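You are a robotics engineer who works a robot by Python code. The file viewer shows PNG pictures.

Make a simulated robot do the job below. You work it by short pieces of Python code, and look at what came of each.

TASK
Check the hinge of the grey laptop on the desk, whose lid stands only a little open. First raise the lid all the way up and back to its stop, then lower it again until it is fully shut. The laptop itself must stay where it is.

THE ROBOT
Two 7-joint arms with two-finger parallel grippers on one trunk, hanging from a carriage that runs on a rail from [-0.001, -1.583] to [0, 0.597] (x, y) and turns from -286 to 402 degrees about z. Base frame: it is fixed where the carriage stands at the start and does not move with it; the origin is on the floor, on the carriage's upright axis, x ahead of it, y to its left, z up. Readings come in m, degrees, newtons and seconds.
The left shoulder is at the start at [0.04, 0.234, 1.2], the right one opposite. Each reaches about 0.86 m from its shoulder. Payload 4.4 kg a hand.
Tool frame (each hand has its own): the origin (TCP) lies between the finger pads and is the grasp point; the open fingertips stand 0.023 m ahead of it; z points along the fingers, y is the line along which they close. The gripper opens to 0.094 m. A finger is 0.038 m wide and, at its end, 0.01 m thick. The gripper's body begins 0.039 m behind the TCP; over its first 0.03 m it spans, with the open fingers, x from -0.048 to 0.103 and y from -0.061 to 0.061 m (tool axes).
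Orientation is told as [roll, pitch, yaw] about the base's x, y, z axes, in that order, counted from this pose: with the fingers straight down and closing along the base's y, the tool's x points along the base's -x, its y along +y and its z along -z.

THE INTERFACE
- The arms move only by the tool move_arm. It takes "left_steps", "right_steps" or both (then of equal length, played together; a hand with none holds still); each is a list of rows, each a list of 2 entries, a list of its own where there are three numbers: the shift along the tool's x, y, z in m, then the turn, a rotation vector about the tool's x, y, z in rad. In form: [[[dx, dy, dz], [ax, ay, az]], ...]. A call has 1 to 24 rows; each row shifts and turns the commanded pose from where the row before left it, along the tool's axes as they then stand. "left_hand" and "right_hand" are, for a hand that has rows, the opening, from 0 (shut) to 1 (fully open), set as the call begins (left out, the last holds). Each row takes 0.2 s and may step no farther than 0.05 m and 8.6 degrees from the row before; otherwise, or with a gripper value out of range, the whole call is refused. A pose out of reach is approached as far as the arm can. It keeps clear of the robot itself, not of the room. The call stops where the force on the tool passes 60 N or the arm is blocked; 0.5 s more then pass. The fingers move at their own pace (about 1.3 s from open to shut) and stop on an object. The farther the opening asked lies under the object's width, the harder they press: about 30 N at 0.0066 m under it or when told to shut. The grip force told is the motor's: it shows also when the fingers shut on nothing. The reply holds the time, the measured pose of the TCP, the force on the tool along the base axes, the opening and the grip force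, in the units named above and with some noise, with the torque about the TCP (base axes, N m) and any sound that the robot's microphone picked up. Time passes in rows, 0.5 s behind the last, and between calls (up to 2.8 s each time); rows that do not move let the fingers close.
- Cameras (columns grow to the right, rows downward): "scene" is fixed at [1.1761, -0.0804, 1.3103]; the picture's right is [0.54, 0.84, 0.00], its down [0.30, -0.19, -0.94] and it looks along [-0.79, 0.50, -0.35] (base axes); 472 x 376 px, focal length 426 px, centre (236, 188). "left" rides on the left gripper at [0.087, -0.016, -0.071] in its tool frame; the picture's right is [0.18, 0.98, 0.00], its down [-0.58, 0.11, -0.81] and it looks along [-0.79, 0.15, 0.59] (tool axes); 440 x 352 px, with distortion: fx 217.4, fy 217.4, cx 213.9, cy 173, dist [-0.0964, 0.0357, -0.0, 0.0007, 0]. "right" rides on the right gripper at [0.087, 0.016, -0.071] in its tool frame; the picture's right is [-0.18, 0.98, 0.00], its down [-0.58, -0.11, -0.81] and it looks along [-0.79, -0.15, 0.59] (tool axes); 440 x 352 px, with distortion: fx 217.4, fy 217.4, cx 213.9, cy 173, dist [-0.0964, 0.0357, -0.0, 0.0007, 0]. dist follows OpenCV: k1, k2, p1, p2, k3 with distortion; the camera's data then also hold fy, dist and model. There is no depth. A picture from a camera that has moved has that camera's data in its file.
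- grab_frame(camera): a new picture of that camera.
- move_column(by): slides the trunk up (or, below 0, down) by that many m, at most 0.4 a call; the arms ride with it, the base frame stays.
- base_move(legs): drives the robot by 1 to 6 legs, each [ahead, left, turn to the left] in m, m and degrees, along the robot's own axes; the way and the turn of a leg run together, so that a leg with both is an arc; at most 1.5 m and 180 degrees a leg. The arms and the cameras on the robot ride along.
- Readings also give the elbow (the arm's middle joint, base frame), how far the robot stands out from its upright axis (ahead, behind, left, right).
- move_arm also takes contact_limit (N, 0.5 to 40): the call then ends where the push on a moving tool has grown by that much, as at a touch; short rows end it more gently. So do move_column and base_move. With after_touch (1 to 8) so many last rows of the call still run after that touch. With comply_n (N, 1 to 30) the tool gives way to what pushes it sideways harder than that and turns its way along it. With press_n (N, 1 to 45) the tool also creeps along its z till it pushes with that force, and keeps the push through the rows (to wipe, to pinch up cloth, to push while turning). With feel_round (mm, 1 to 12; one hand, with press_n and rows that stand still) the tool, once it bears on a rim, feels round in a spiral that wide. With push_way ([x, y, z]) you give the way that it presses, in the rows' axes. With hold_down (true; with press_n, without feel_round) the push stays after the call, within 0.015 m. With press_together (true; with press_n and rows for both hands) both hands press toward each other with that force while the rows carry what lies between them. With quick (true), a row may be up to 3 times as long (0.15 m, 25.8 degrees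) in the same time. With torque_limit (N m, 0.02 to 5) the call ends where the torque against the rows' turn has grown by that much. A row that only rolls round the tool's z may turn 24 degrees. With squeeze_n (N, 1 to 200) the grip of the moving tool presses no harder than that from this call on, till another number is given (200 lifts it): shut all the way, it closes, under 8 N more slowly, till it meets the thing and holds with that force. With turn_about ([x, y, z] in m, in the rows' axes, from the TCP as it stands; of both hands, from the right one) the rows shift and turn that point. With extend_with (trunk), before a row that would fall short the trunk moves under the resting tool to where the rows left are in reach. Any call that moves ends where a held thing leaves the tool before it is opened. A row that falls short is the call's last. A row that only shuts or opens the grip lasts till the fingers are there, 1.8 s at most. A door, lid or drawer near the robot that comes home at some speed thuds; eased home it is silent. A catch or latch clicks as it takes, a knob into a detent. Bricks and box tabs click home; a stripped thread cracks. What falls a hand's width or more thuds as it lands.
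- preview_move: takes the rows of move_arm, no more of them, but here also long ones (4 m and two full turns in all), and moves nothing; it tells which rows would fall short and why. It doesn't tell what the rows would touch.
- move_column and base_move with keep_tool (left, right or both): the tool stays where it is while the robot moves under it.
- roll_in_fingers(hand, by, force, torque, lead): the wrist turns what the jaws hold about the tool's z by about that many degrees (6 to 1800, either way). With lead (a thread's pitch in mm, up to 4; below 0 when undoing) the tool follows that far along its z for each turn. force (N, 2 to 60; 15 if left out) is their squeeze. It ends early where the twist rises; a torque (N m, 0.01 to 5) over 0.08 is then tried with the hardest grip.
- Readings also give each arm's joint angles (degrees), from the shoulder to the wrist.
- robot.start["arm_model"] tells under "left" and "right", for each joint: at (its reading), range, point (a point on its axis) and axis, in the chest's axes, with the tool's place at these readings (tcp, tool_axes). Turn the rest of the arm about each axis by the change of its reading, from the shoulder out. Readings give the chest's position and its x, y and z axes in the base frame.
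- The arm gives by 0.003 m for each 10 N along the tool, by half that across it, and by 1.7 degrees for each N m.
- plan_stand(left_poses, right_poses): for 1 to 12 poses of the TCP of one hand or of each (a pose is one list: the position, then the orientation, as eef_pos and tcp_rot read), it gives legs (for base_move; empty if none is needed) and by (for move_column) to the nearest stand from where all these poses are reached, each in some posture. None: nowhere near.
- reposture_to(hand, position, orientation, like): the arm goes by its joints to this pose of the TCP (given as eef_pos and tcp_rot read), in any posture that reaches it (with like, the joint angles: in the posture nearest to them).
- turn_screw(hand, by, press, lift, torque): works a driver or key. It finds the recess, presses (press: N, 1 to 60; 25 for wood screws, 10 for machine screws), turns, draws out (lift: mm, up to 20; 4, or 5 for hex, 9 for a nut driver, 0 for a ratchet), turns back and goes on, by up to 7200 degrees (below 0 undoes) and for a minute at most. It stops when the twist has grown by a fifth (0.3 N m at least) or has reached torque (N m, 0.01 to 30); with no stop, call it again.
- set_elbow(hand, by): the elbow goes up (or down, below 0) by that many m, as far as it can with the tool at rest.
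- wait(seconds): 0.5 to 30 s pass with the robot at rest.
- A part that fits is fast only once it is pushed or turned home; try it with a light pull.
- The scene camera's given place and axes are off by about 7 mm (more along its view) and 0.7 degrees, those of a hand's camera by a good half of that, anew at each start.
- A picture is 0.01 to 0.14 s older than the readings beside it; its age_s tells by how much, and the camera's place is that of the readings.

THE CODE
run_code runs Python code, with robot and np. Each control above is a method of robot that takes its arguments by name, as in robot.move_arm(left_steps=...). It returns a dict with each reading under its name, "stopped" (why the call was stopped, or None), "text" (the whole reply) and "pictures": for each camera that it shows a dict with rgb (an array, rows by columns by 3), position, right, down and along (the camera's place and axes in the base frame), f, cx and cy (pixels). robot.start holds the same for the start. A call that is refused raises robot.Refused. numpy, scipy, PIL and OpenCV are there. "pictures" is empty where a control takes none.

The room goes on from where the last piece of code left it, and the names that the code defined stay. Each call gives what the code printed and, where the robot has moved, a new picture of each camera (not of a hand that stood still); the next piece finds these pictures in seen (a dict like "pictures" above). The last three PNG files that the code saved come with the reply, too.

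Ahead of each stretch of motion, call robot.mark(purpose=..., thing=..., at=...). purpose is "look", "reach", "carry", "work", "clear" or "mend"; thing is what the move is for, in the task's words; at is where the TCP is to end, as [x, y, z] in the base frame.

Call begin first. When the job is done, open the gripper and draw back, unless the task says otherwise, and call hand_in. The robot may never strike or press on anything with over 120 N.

Request:
begin()

```text
The code runs in /workdir/runs/start0.
time_s: 0.0
left_eef_pos: [0.3503, 0.4878, 1.1004]
left_tcp_rot: [0.0, -0.1, 0.0]
left_ft_force: [0.3, 0.9, 0.8]
left_wrist_torque: [0.0, -0.02, -0.01]
left_gripper_width: 0.0938
left_finger_force: 0.0
left_joint angles: [2.1, 77.7, 18.3, 120.3, 89.3, -113.8, 28.5]
left_elbow: [0.0755, 0.5995, 1.1313]
right_eef_pos: [0.558, 0.0051, 1.1873]
right_tcp_rot: [0.1, 0.0, 0.0]
right_ft_force: [0.0, 0.3, 0.4]
right_wrist_torque: [0.03, -0.01, -0.02]
right_gripper_width: 0.094
right_finger_force: 0.0
right_joint angles: [90.1, 7.6, -64.1, 76.4, 83.6, -115.2, 67.5]
right_elbow: [0.413, -0.2576, 1.2129]
trunk travel left (down, up): [-0.337, 0.433]
robot x, y, heading: [-0.0013, 0.0026, 0.1]
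stands out: [0.608, 0.094, 0.678, 0.335]
chest position: [0.0009, 0.0002, 1.2005]
chest axes: [[1.0, 0.0, 0.0], [0.0, 1.0, 0.0], [0.0, 0.0, 1.0]]
at 0 s; pictures: scene, right, left
```

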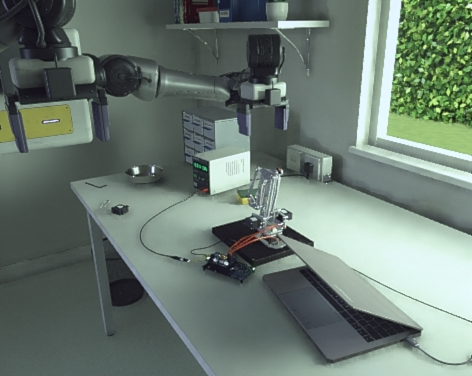

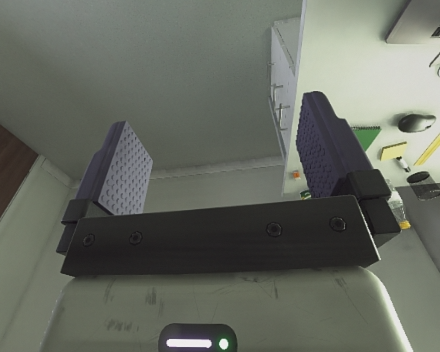

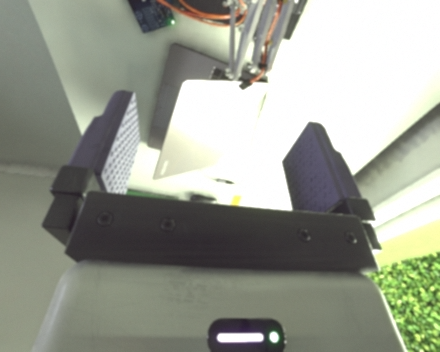

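```python
import numpy as np, cv2
from PIL import Image
S=robot.start
print(S.keys())
for k,p in S['pictures'].items():
    print(k,{kk:(vv if kk!='rgb' else vv.shape) for kk,vv in p.items()})
print(S['arm_model'])
def up(p,name,s=3,box=None):
    im=Image.fromarray(p['rgb'])
    if box: im=im.crop(box)
    im=im.resize((im.width*s,im.height*s),Image.BICUBIC); im.save(name)
up(S['pictures']['scene'],'scene.png',3)
up(S['pictures']['left'],'left.png',3)
up(S['pictures']['right'],'right.png',3)
```

```text
dict_keys(['stopped', 'text', 'time_s', 'left_eef_pos', 'left_tcp_rot', 'left_ft_force', 'left_wrist_torque', 'left_gripper_width', 'left_finger_force', 'left_joint angles', 'left_elbow', 'right_eef_pos', 'right_tcp_rot', 'right_ft_force', 'right_wrist_torque', 'right_gripper_width', 'right_finger_force', 'right_joint angles', 'right_elbow', 'trunk travel left (down, up)', 'robot x, y, heading', 'stands out', 'chest position', 'chest axes', 'pictures', 'arm_model'])
scene {'position': array([ 1.1761, -0.0804,  1.3103]), 'right': array([0.5351, 0.8448, 0.    ]), 'down': array([ 0.2979, -0.1887, -0.9357]), 'along': array([-0.7905,  0.5007, -0.3527]), 'f': 425.7, 'cx': 236.0, 'cy': 188.0, 'age_s': 0.1, 'rgb': (376, 472, 3)}
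right {'position': array([0.4699, 0.0196, 1.2594]), 'right': array([ 0.1841,  0.9829, -0.0022]), 'down': array([ 0.5821, -0.1072,  0.8059]), 'along': array([ 0.7919, -0.1497, -0.5919]), 'f': 217.4, 'cx': 213.9, 'cy': 173.0, 'fy': 217.4, 'dist': array([-0.0964,  0.0357, -0.    ,  0.0007,  0.    ]), 'model': 'radial', 'age_s': 0.031, 'rgb': (352, 440, 3)}
left {'position': array([0.2621, 0.4725, 1.171 ]), 'right': array([-1.861e-01,  9.825e-01, -3.000e-04]), 'down': array([0.5817, 0.1104, 0.8059]), 'along': array([ 0.7918,  0.1498, -0.592 ]), 'f': 217.4, 'cx': 213.9, 'cy': 173.0, 'fy': 217.4, 'dist': array([-0.0964,  0.0357, -0.    ,  0.0007,  0.    ]), 'model': 'radial', 'age_s': 0.018, 'rgb': (352, 440, 3)}
{'left': {'at': [2.14, 77.69, 18.29, 120.34, 89.32, -113.76, 28.45], 'range': [[-66.0, 170.0], [-23.0, 147.0], [-147.0, 147.0], [2.0, 144.0], [-164.0, 164.0], [-115.0, 115.0], [-172.0, 172.0]], 'point': [[0.04, 0.1614, 0.0], [0.04, 0.2344, 0.0], [0.0409, 0.3441, -0.0239], [0.0723, 0.6023, -0.0691], [0.1712, 0.5844, -0.0275], [0.3493, 0.4879, 0.0616], [0.3493, 0.4879, 0.0066]], 'axis': [[0.0, -1.0, 0.0], [0.9993, 0.0, 0.0373], [-0.008, -0.977, 0.2131], [0.3483, -0.2025, -0.9153], [-0.805, 0.4357, -0.4027], [-0.4762, -0.8794, 0.0003], [0.0004, 0.0001, 1.0]], 'slides': [False, False, False, False, False, False, False], 'tcp': [0.3493, 0.4879, -0.1004], 'tool_axes': [[-1.0, -0.0003, 0.0004], [-0.0003, 1.0, -0.0001], [-0.0004, -0.0001, -1.0]]}, 'right': {'at': [90.11, 7.61, -64.13, 76.43, 83.63, -115.17, 67.45], 'range': [[-66.0, 170.0], [-23.0, 147.0], [-147.0, 147.0], [2.0, 144.0], [-164.0, 164.0], [-115.0, 115.0], [-172.0, 172.0]], 'point': [[0.04, -0.1614, 0.0], [0.04, -0.2343, 0.0], [0.1514, -0.2492, 0.0002], [0.4149, -0.2561, 0.0143], [0.4804, -0.1796, 0.0554], [0.5573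, 0.0054, 0.1495], [0.5573, 0.0054, 0.0945]], 'axis': [[0.0, -1.0, 0.0], [0.0018, 0.0, -1.0], [0.9912, -0.1325, 0.0018], [-0.0594, -0.4324, 0.8997], [0.3477, 0.8359, 0.4247], [0.9233, -0.384, -0.0002], [-0.0004, -0.0005, -1.0]], 'slides': [False, False, False, False, False, False, False], 'tcp': [0.5573, 0.0054, -0.0125], 'tool_axes': [[-1.0, 0.0007, 0.0004], [0.0007, 1.0, -0.0005], [-0.0004, -0.0005, -1.0]]}}
at 0 s; pictures: scene.png, left.png, right.png
```

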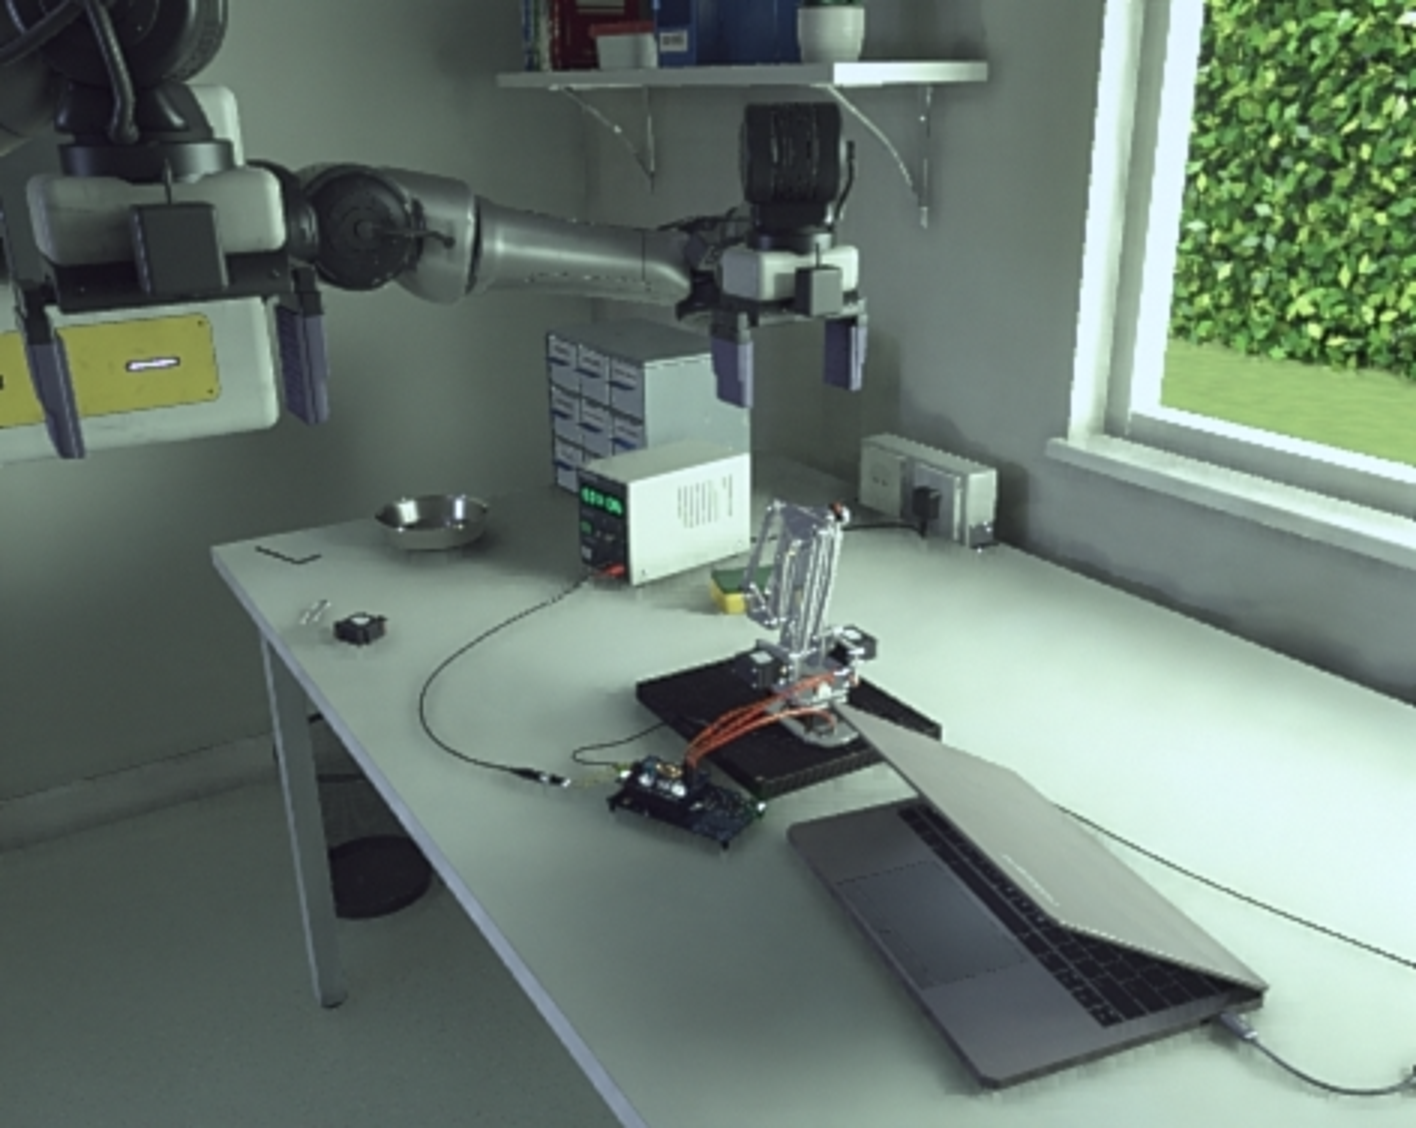

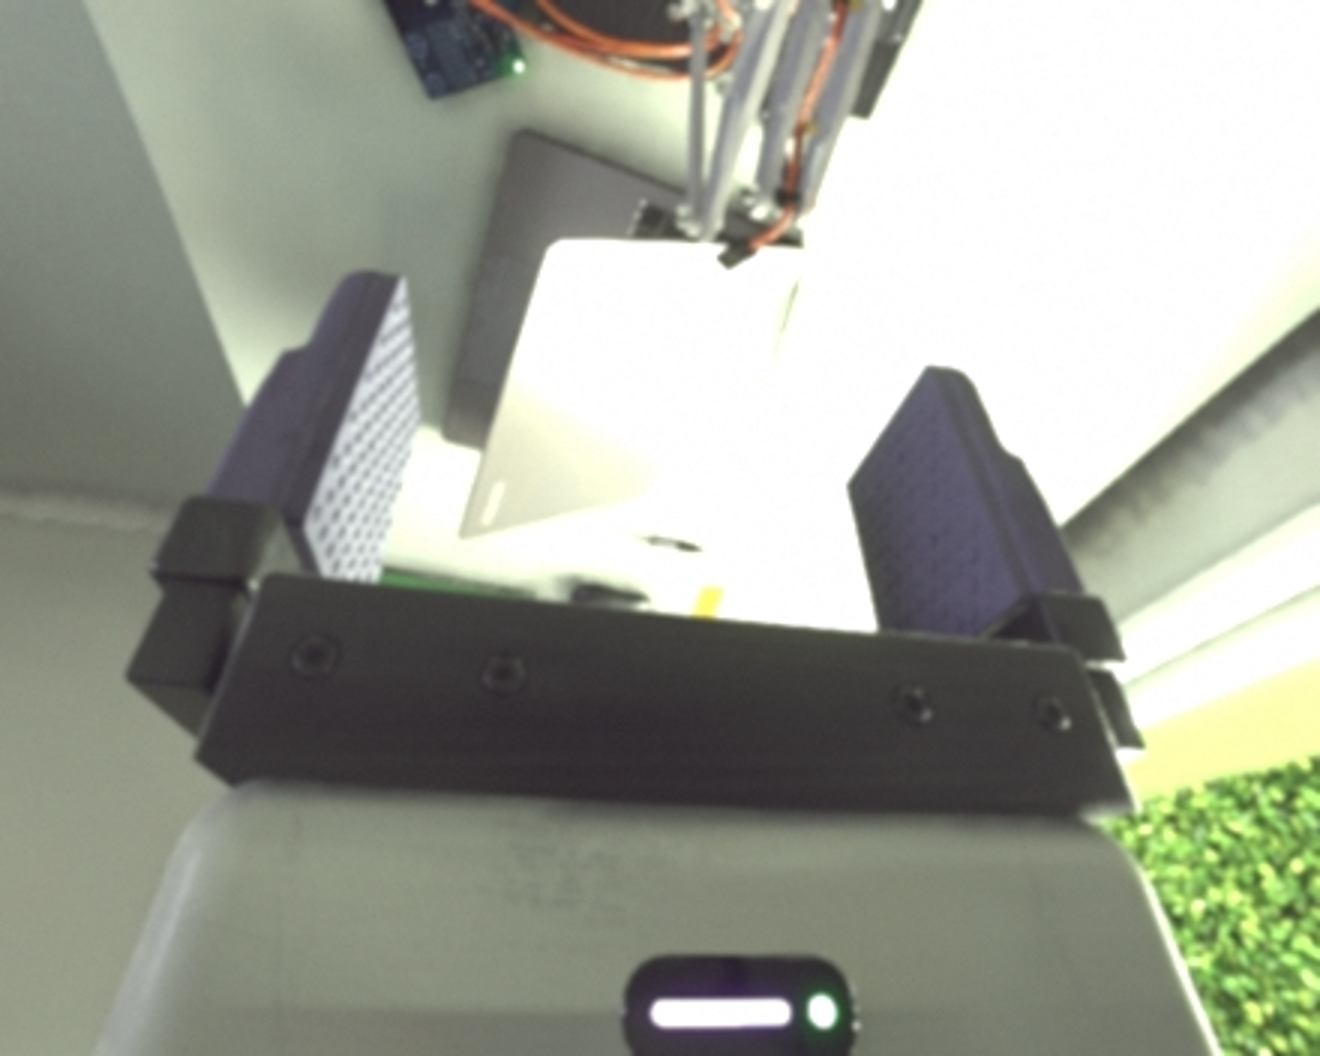

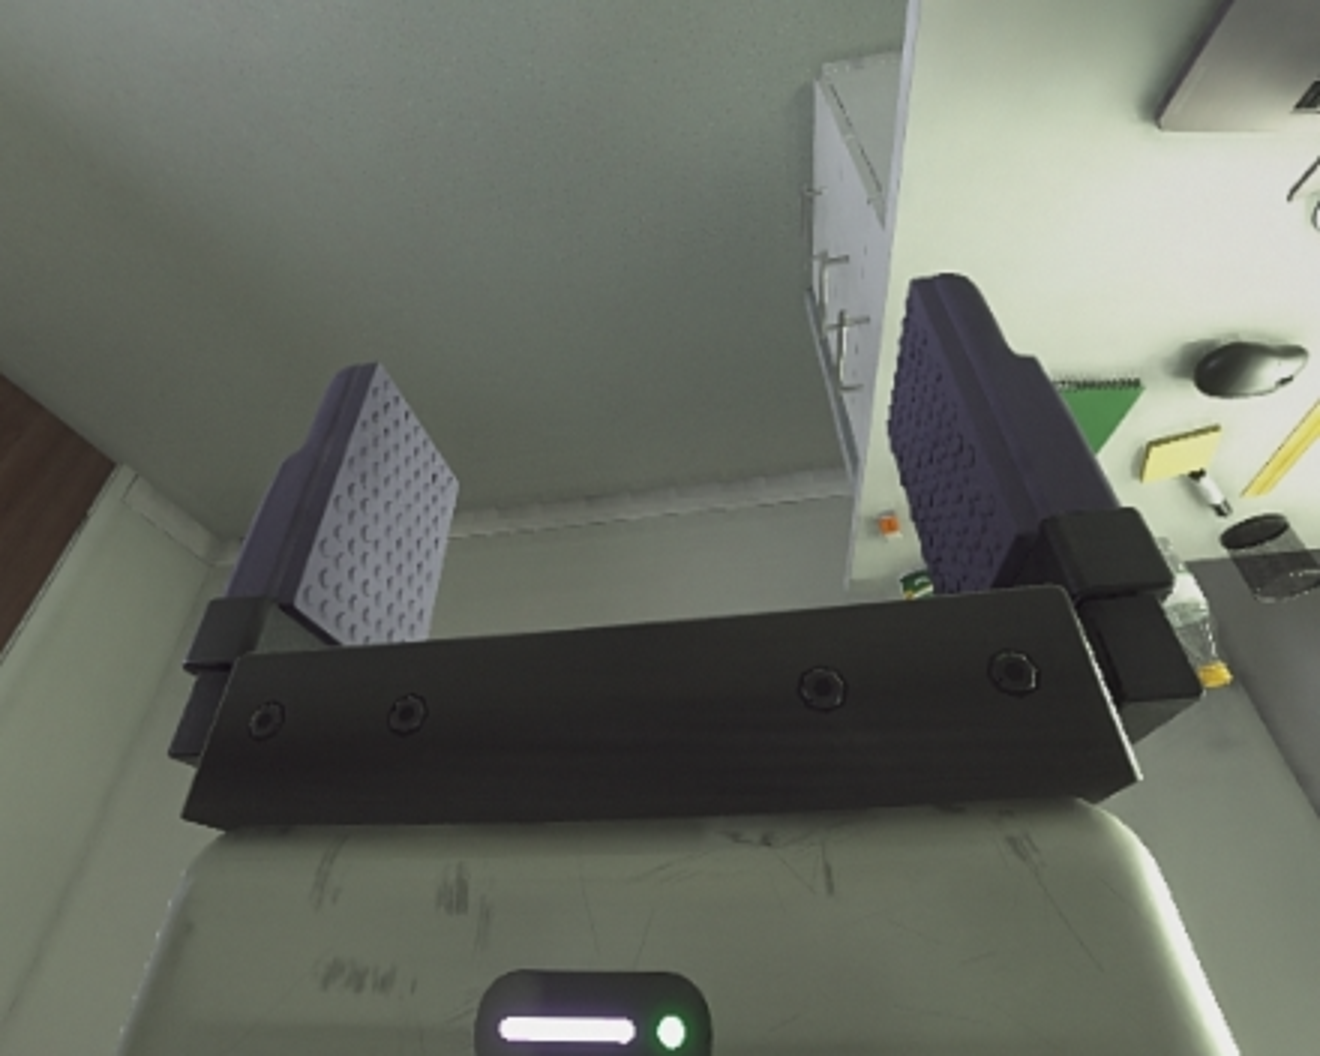

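```python
def avg(cam,n=6):
    ps=[robot.grab_frame(camera=cam) for _ in range(n)]
    ps=[p['pictures'][cam] if 'pictures' in p else p for p in ps]
    q=dict(ps[-1]); q['rgb']=np.mean([p['rgb'].astype(float) for p in ps],0).round().astype(np.uint8)
    for k in ('position','right','down','along'): q[k]=np.mean([p[k] for p in ps],0)
    return q
P0={c:avg(c) for c in ('scene','left','right')}
def zoom(p,name,box,s=6,gamma=1.0,grid=10,pts=None):
    a=(255*(p['rgb']/255.)**gamma).astype(np.uint8)
    a=a[box[1]:box[3],box[0]:box[2]]
    a=cv2.resize(a,None,fx=s,fy=s,interpolation=cv2.INTER_CUBIC)
    a=np.ascontiguousarray(a)
    if grid:
        for u in range((box[0]//grid+1)*grid,box[2],grid):
            x=int((u-box[0]+.5)*s); cv2.line(a,(x,0),(x,8),(255,0,0),1); cv2.putText(a,str(u),(x-12,20),0,0.35,(255,0,0),1)
        for v in range((box[1]//grid+1)*grid,box[3],grid):
            y=int((v-box[1]+.5)*s); cv2.line(a,(0,y),(8,y),(255,0,0),1); cv2.putText(a,str(v),(10,y+4),0,0.35,(255,0,0),1)
    if pts is not None:
        for u,v in pts:
            cv2.circle(a,(int((u-box[0]+.5)*s),int((v-box[1]+.5)*s)),2,(255,0,0),-1)
    Image.fromarray(a).save(name)
zoom(P0['scene'],'a.png',(250,220,450,376),7,0.8)
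zoom(P0['left'],'b.png',(130,20,300,200),7,2.0)
zoom(P0['right'],'c.png',(290,0,440,150),7,1.0)
```

```text
at 0 s; pictures: a.png, b.png, c.png
```

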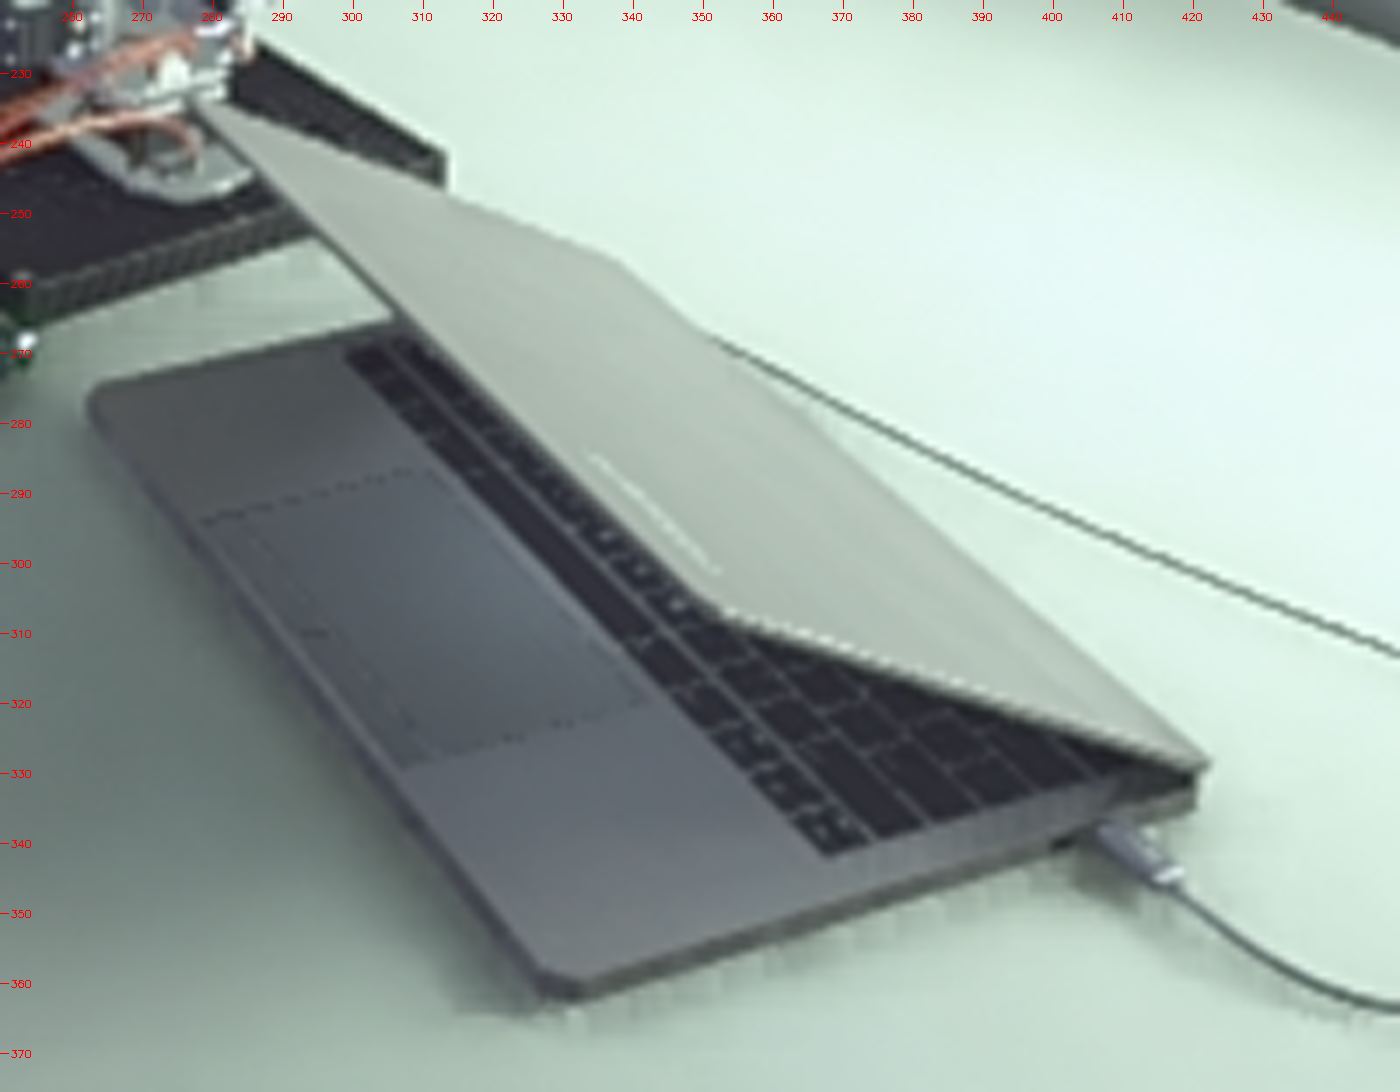

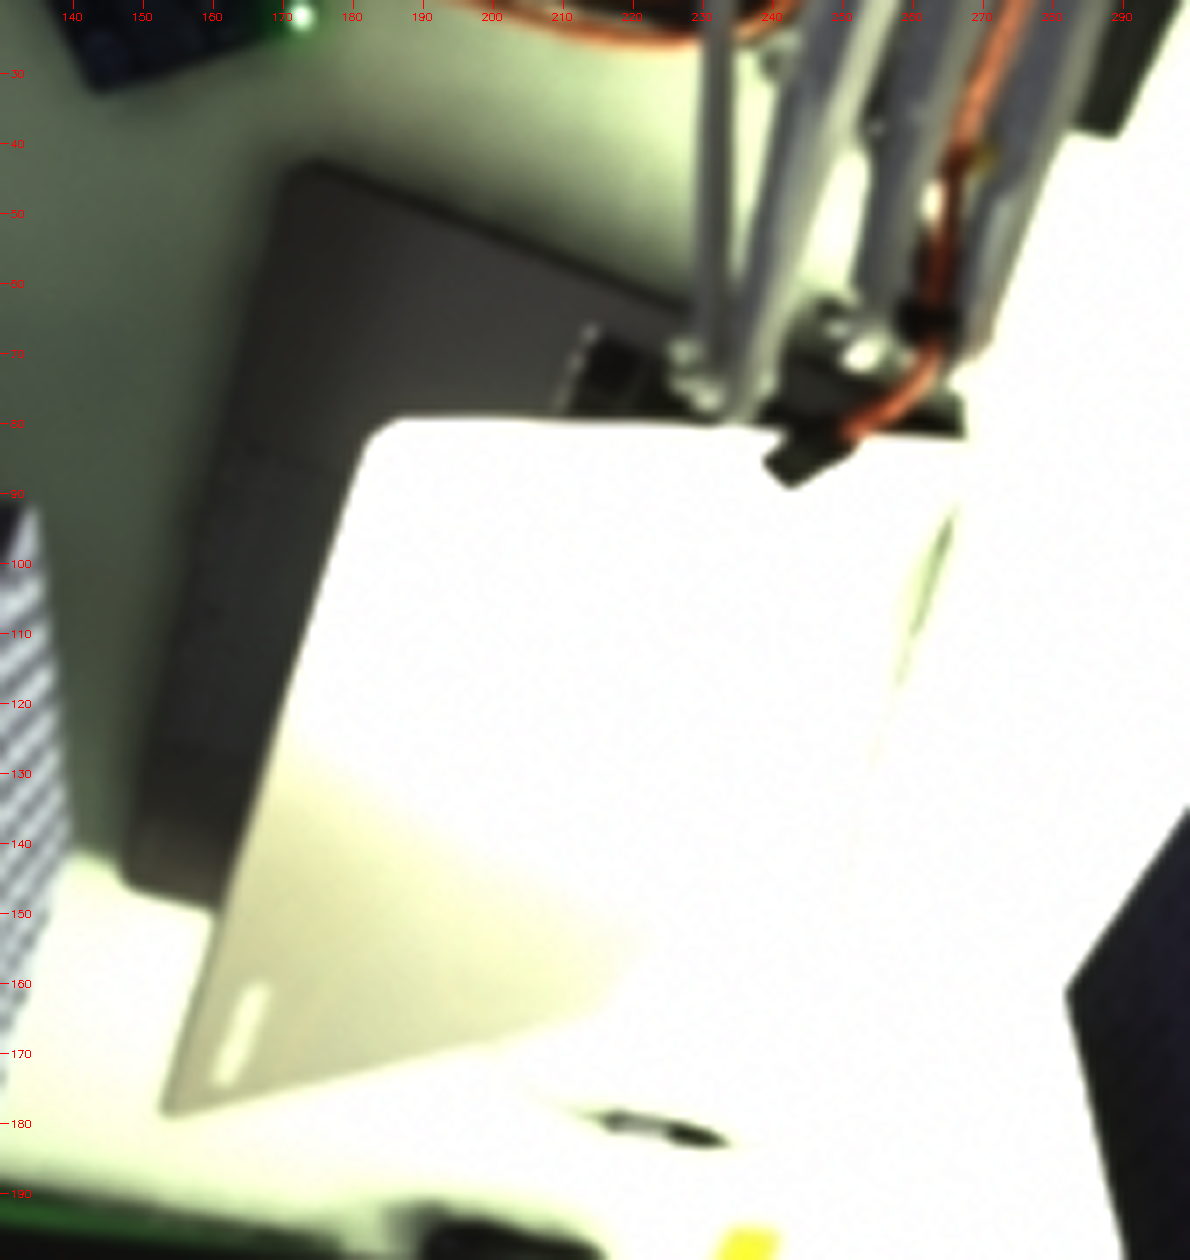

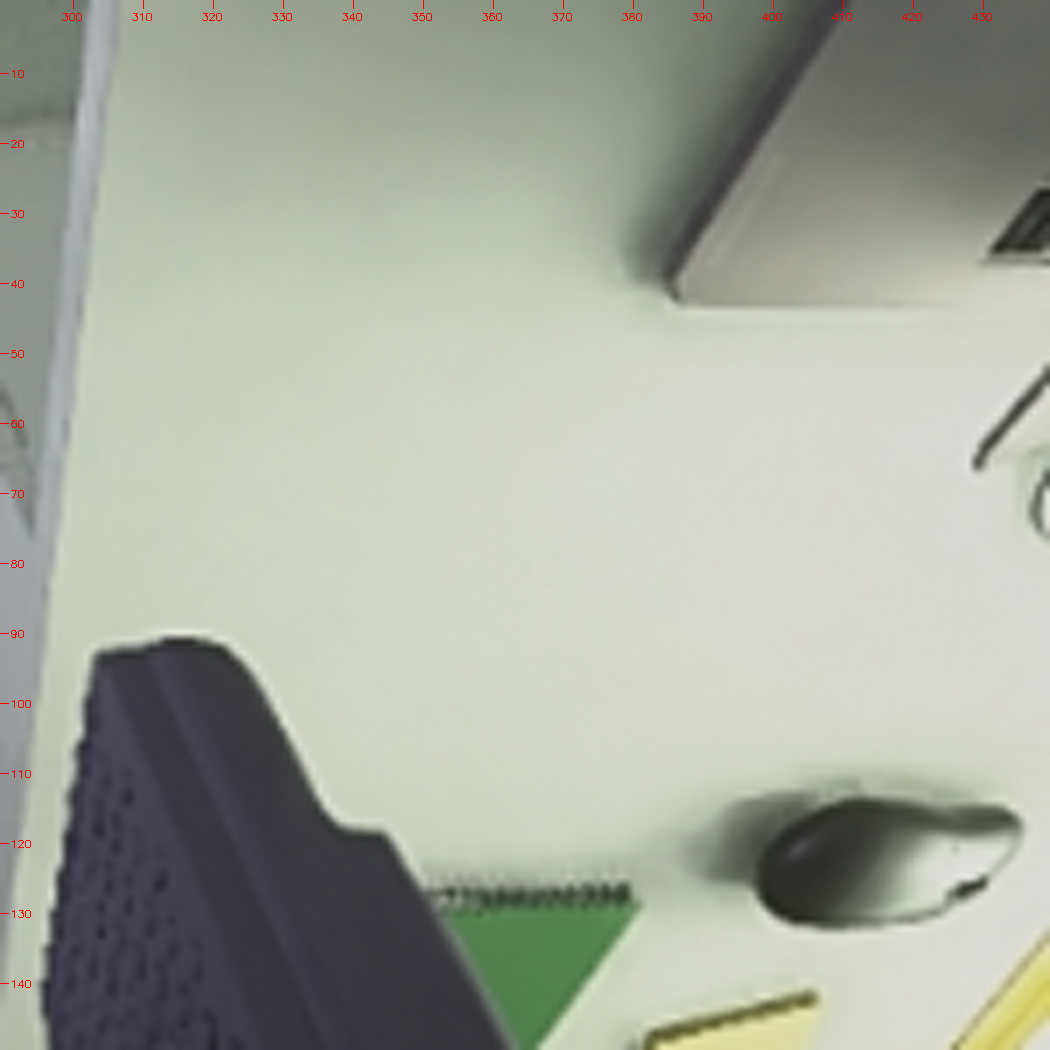

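```python
from scipy.spatial.transform import Rotation as Rot
from scipy.optimize import least_squares
def camR(p): return np.array([p['right'],p['down'],p['along']])
def K(p): return np.array([[p['f'],0,p['cx']],[0,p.get('fy',p['f']),p['cy']],[0,0,1.]])
def ray(p,u,v):
    d=np.array(p.get('dist',np.zeros(5)),float)
    n=cv2.undistortPoints(np.array([[[u,v]]],float),K(p),d)[0,0]
    r=camR(p).T@np.array([n[0],n[1],1]); return np.array(p['position']),r/np.linalg.norm(r)
def proj(p,X):
    X=np.atleast_2d(X); c=(X-p['position'])@camR(p).T
    d=np.array(p.get('dist',np.zeros(5)),float)
    return cv2.projectPoints(c,np.zeros(3),np.zeros(3),K(p),d)[0][:,0]
def tri(obs):
    A=np.zeros((3,3));b=np.zeros(3);rs=[ray(*o) for o in obs]
    for o,r in rs:
        M=np.eye(3)-np.outer(r,r);A+=M;b+=M@o
    X=np.linalg.solve(A,b)
    return X,[round(float(np.linalg.norm(np.cross(X-o,r))),4) for o,r in rs]
def onz(p,u,v,z):
    o,r=ray(p,u,v); return o+r*(z-o[2])/r[2]
np.set_printoptions(precision=4,suppress=True)
s,l,r=P0['scene'],P0['left'],P0['right']
pts={
'base FL':[(s,260.8,275),(l,171.5,42)],
'base FR':[(s,329.5,360),(l,146.5,145.5),(r,385.5,42.8)],
'lid FL':[(s,276.5,233),(l,183,79)],
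'lid FR':[(s,353,307),(l,152.5,179.5)],
'lid HL':[(s,337.5,256.5),(l,268,82)],
'kb FL':[(s,298.5,269.5),(l,213.5,66)],
'kb FR':[(s,367.8,342),(r,430.5,36)],
'led':[(s,253.3,268.3),(l,172.6,22)],
'logo a':[(s,334,284.3),(l,166.5,160)],
'logo b':[(s,352.3,301.5),(l,161,174.5)],
}
for k,o in pts.items(): print(k,*tri(o))
```

```text
base FL [0.4493 0.4369 0.7476] [0.0121, 0.0121]
base FR [0.7445 0.3749 0.7425] [0.0163, 0.0095, 0.0078]
lid FL [0.4594 0.4702 0.854 ] [0.0142, 0.0142]
lid FR [0.7592 0.4098 0.8531] [0.0124, 0.0124]
lid HL [0.495  0.6451 0.7504] [0.0153, 0.0153]
kb FL [0.483  0.5241 0.7485] [0.0148, 0.0148]
kb FR [0.7505 0.4807 0.7349] [0.0118, 0.0118]
led [0.4149 0.4379 0.7487] [0.0126, 0.0126]
logo a [0.6808 0.444  0.8439] [0.0114, 0.0114]
logo b [0.7409 0.4303 0.8459] [0.0111, 0.0111]
at 0 s; pictures: none, as the robot has not moved
```

```python
R0=np.array([[-1,0,0],[0,1,0],[0,0,-1.]])
def toolR(rpy): return Rot.from_euler('xyz',rpy,degrees=True).as_matrix()@R0
def rpy_of(R): return Rot.from_matrix(R@R0.T).as_euler('xyz',degrees=True)
def pose(st,h): return np.array(st[h+'_eef_pos']),toolR(st[h+'_tcp_rot'])
tips=np.array([[x,y,0.023] for y in(-.047,.047) for x in (.019,-.019)])
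W={h:pose(S,h)[0]+tips@pose(S,h)[1].T for h in('left','right')}
print(proj(s,W['left']),proj(s,W['right']),proj(l,W['left']),proj(r,W['right']))
zoom(s,'a.png',(220,70,310,150),12,0.7,pts=proj(s,W['left']))
zoom(s,'b.png',(0,70,130,170),10,0.7,pts=proj(s,W['right']))
zoom(l,'c.png',(90,70,360,220),5,0.8,pts=proj(l,W['left']))
```

```text
[[231.0641 132.3931]
 [239.738  135.575 ]
 [263.2367 127.7296]
 [272.4544 130.6294]] [[  7.4917 143.258 ]
 [ 10.7833 149.6411]
 [ 79.1734 134.3867]
 [ 85.8442 139.8119]] [[125.718   95.4404]
 [133.2216 146.8913]
 [300.1746 122.5169]
 [273.4725 164.1324]] [[129.8071 120.0283]
 [155.8106 161.8401]
 [303.5366  93.5327]
 [295.619  145.1122]]
at 0 s; pictures: a.png, b.png, c.png
```

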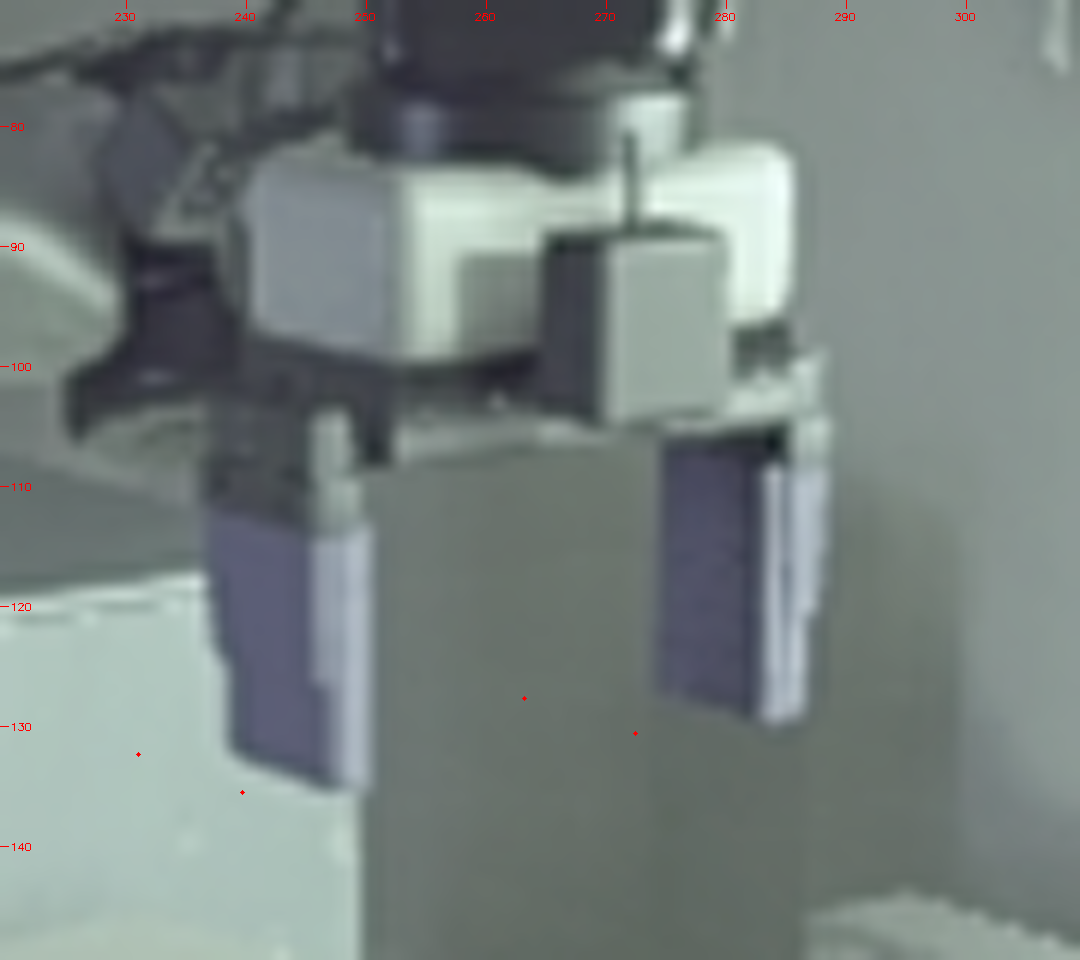

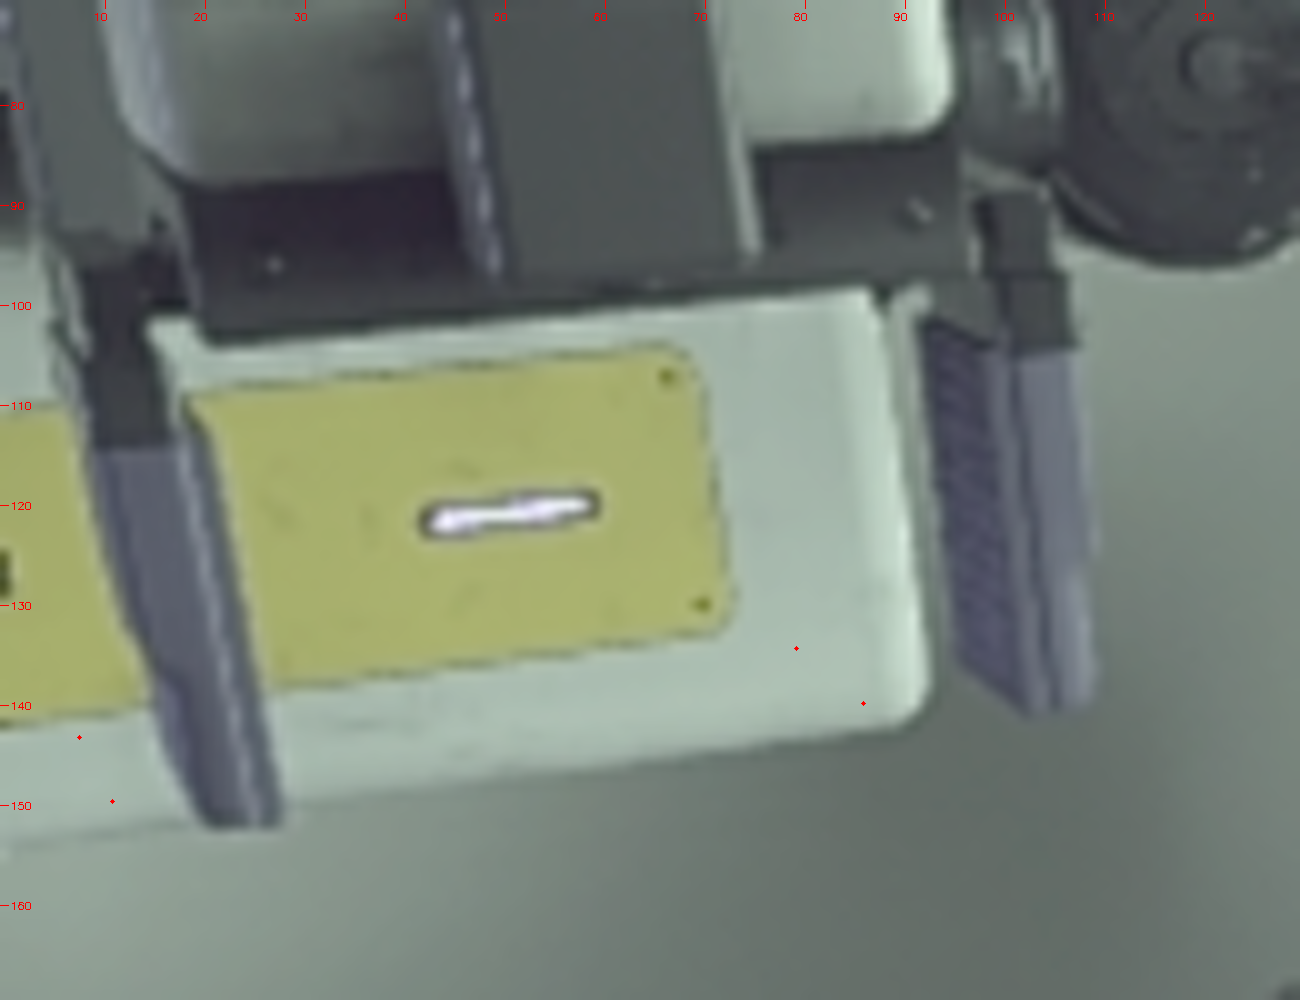

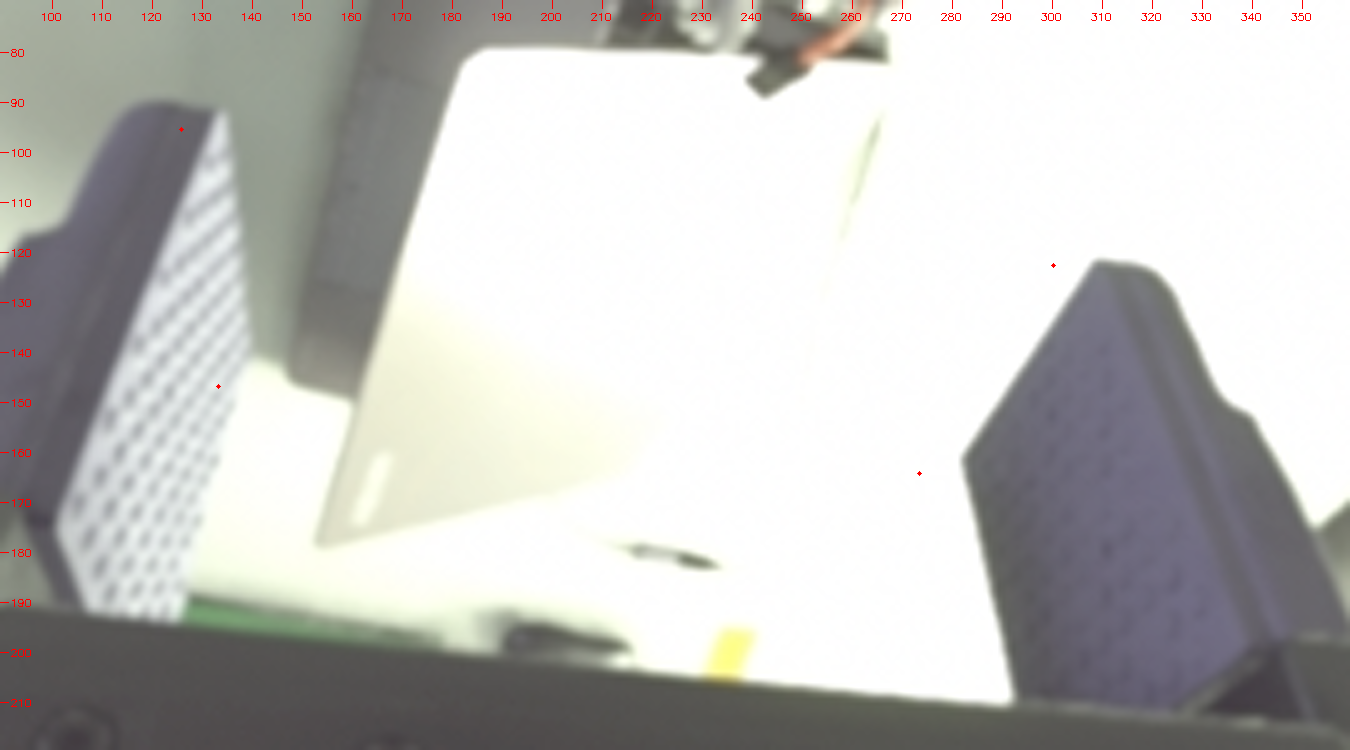

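```python
def corr(p,c):
    # c: 6 numbers in the camera's own axes (shift, rotvec)
    q=dict(p); R=camR(p)
    q['position']=np.array(p['position'])+R.T@c[:3]
    R2=Rot.from_rotvec(c[3:]).as_matrix().T@R
    q['right'],q['down'],q['along']=R2
    return q
known=[('scene',s,W['left'][1],(250.3,135.3)),('scene',s,W['left'][2],(274,127.2)),('scene',s,W['left'][3],(283,129.8)),
('scene',s,W['right'][1],(27.8,152)),('scene',s,W['right'][2],(95.5,135.8)),('scene',s,W['right'][3],(102,141.3))]
for w,uv in zip(W['left'],[(134,91.5),(140.3,143),(308.5,121.5),(282,161.5)]): known.append(('left',l,w,uv))
for w,uv in zip(W['right'],[(125.7,120.7),(152.7,162),(303.5,93),(295.7,143.7)]): known.append(('right',r,w,uv))
nm={id(s):'scene',id(l):'left',id(r):'right'}
keys=list(pts)
def unpack(x): return {'scene':x[:6],'left':x[6:12],'right':x[12:18]},x[18:].reshape(-1,3)
def res(x):
    C,X=unpack(x); o=[]
    o+=list(C['scene']/np.array([.007,.007,.012,.012,.012,.012]))
    for h in('left','right'): o+=list(C[h]/np.array([.004,.004,.006,.007,.007,.007]))
    for c,p,w,uv in known: o+=list((proj(corr(p,C[c]),w)[0]-uv)/(0.7 if c=='scene' else 1.2))
    for k,Xk in zip(keys,X):
        for p,u,v in pts[k]: o+=list((proj(corr(p,C[nm[id(p)]]),Xk)[0]-(u,v))/0.8)
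    return np.array(o)
x0=np.r_[np.zeros(18),np.ravel([tri(pts[k])[0] for k in keys])]
f=least_squares(res,x0,x_scale=0.01); C,X=unpack(f.x)
print(f.cost,C); print(np.round(f.fun,1))
for k,Xk in zip(keys,X): print(k,Xk)
```

```text
14.376310604727305 {'scene': array([-0.0133,  0.    , -0.001 , -0.0008, -0.0139,  0.0108]), 'left': array([-0.0046,  0.0011,  0.0007, -0.0029, -0.0005, -0.0025]), 'right': array([ 0.001 , -0.0009,  0.0026, -0.0036,  0.0006,  0.0039])}
[-1.9  0.  -0.1 -0.1 -1.2  0.9 -1.2  0.3  0.1 -0.4 -0.1 -0.4  0.3 -0.2
  0.4 -0.5  0.1  0.6  0.8 -0.2 -0.2 -0.3  0.4 -0.   1.  -0.1 -1.4  0.2
 -0.5 -0.1  0.4  0.1 -0.1  0.9  0.4 -1.3 -1.3  0.4  0.1 -0.5  0.4  0.3
 -0.1 -0.7 -0.3  1.   1.2 -0.2 -0.7 -0.5  0.1 -0.2  0.2 -0.  -0.4 -0.
 -0.9  0.2  0.5  0.4 -0.3  0.2  0.4  0.4 -1.   0.6  0.7  0.7 -0.7  0.2
  0.4  0.4 -0.2  0.3  0.3  0.2  1.  -0.1 -0.5 -0.4  0.2 -0.1 -0.2 -0.2
  0.2 -0.1 -0.3 -0.3]
base FL [0.4445 0.4212 0.7507]
base FR [0.7388 0.3633 0.7492]
lid FL [0.4528 0.4547 0.8569]
lid FR [0.7497 0.398  0.8552]
lid HL [0.4868 0.6259 0.7555]
kb FL [0.4761 0.5073 0.7524]
kb FR [0.7433 0.4561 0.7485]
led [0.4105 0.4219 0.7516]
logo a [0.6714 0.4308 0.8464]
logo b [0.7309 0.4177 0.848 ]
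at 0 s; pictures: none, as the robot has not moved
```

```python
sc=corr(s,C['scene']); lc=corr(l,C['left']); rc=corr(r,C['right'])
def ony(p,u,v,y):
    o,d=ray(p,u,v); return o+d*(y-o[1])/d[1]
def onx(p,u,v,x):
    o,d=ray(p,u,v); return o+d*(x-o[0])/d[0]
zt=0.737
for n,(u,v) in dict(back1=(1010,550),back2=(1416,710),front1=(213,548),front2=(645,1128),psu=(633,585),psu2=(750,550),plate1=(637,700),plate2=(760,800),plate3=(941,740),pcb=(725,848),pcb2=(610,808),cab=(556,487)).items():
    print(n,onz(sc,u/3,v/3,zt))
yw=onz(sc,1416/3,710/3,zt)[1]+.01
a=ony(sc,988/3,72/3,yw);print('shelf wall end',a,'front',onx(sc,833/3,72/3,a[0]),'bracket low',ony(sc,925/3,225/3,yw), 'far', onz(sc,500/3,78/3,a[2]))
print('sill',ony(sc,1050/3,445/3,yw-.04))
print('mearm top',tri([(sc,840/3,512/3),(lc,245,85)]),tri([(sc,778/3,505/3),(lc,229,74)]))
zoom(s,'a.png',(170,90,340,290),6,0.8)
```

```text
back1 [0.0507 1.0529 0.737 ]
back2 [0.5921 1.0551 0.737 ]
front1 [-0.5483  0.1846  0.737 ]
front2 [0.6495 0.1771 0.737 ]
psu [-0.115   0.5873  0.737 ]
psu2 [-0.1384  0.7743  0.737 ]
plate1 [0.16   0.4413 0.737 ]
plate2 [0.3835 0.4379 0.737 ]
plate3 [0.3878 0.6371 0.737 ]
pcb [0.4286 0.3737 0.737 ]
pcb2 [0.3246 0.3247 0.737 ]
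cab [-0.5368  0.6846  0.737 ]
shelf wall end [-0.0543  1.0651  1.3164] front [-0.0543  0.8319  1.3185] bracket low [-0.1562  1.0651  1.1291] far [0.0431 0.3901 1.3164]
sill [0.1302 1.0251 0.8998]
mearm top (array([0.3761, 0.5211, 0.9773]), [0.0012, 0.0012]) (array([0.3537, 0.4893, 0.9886]), [0.0119, 0.0119])
at 0 s; pictures: a.png
```

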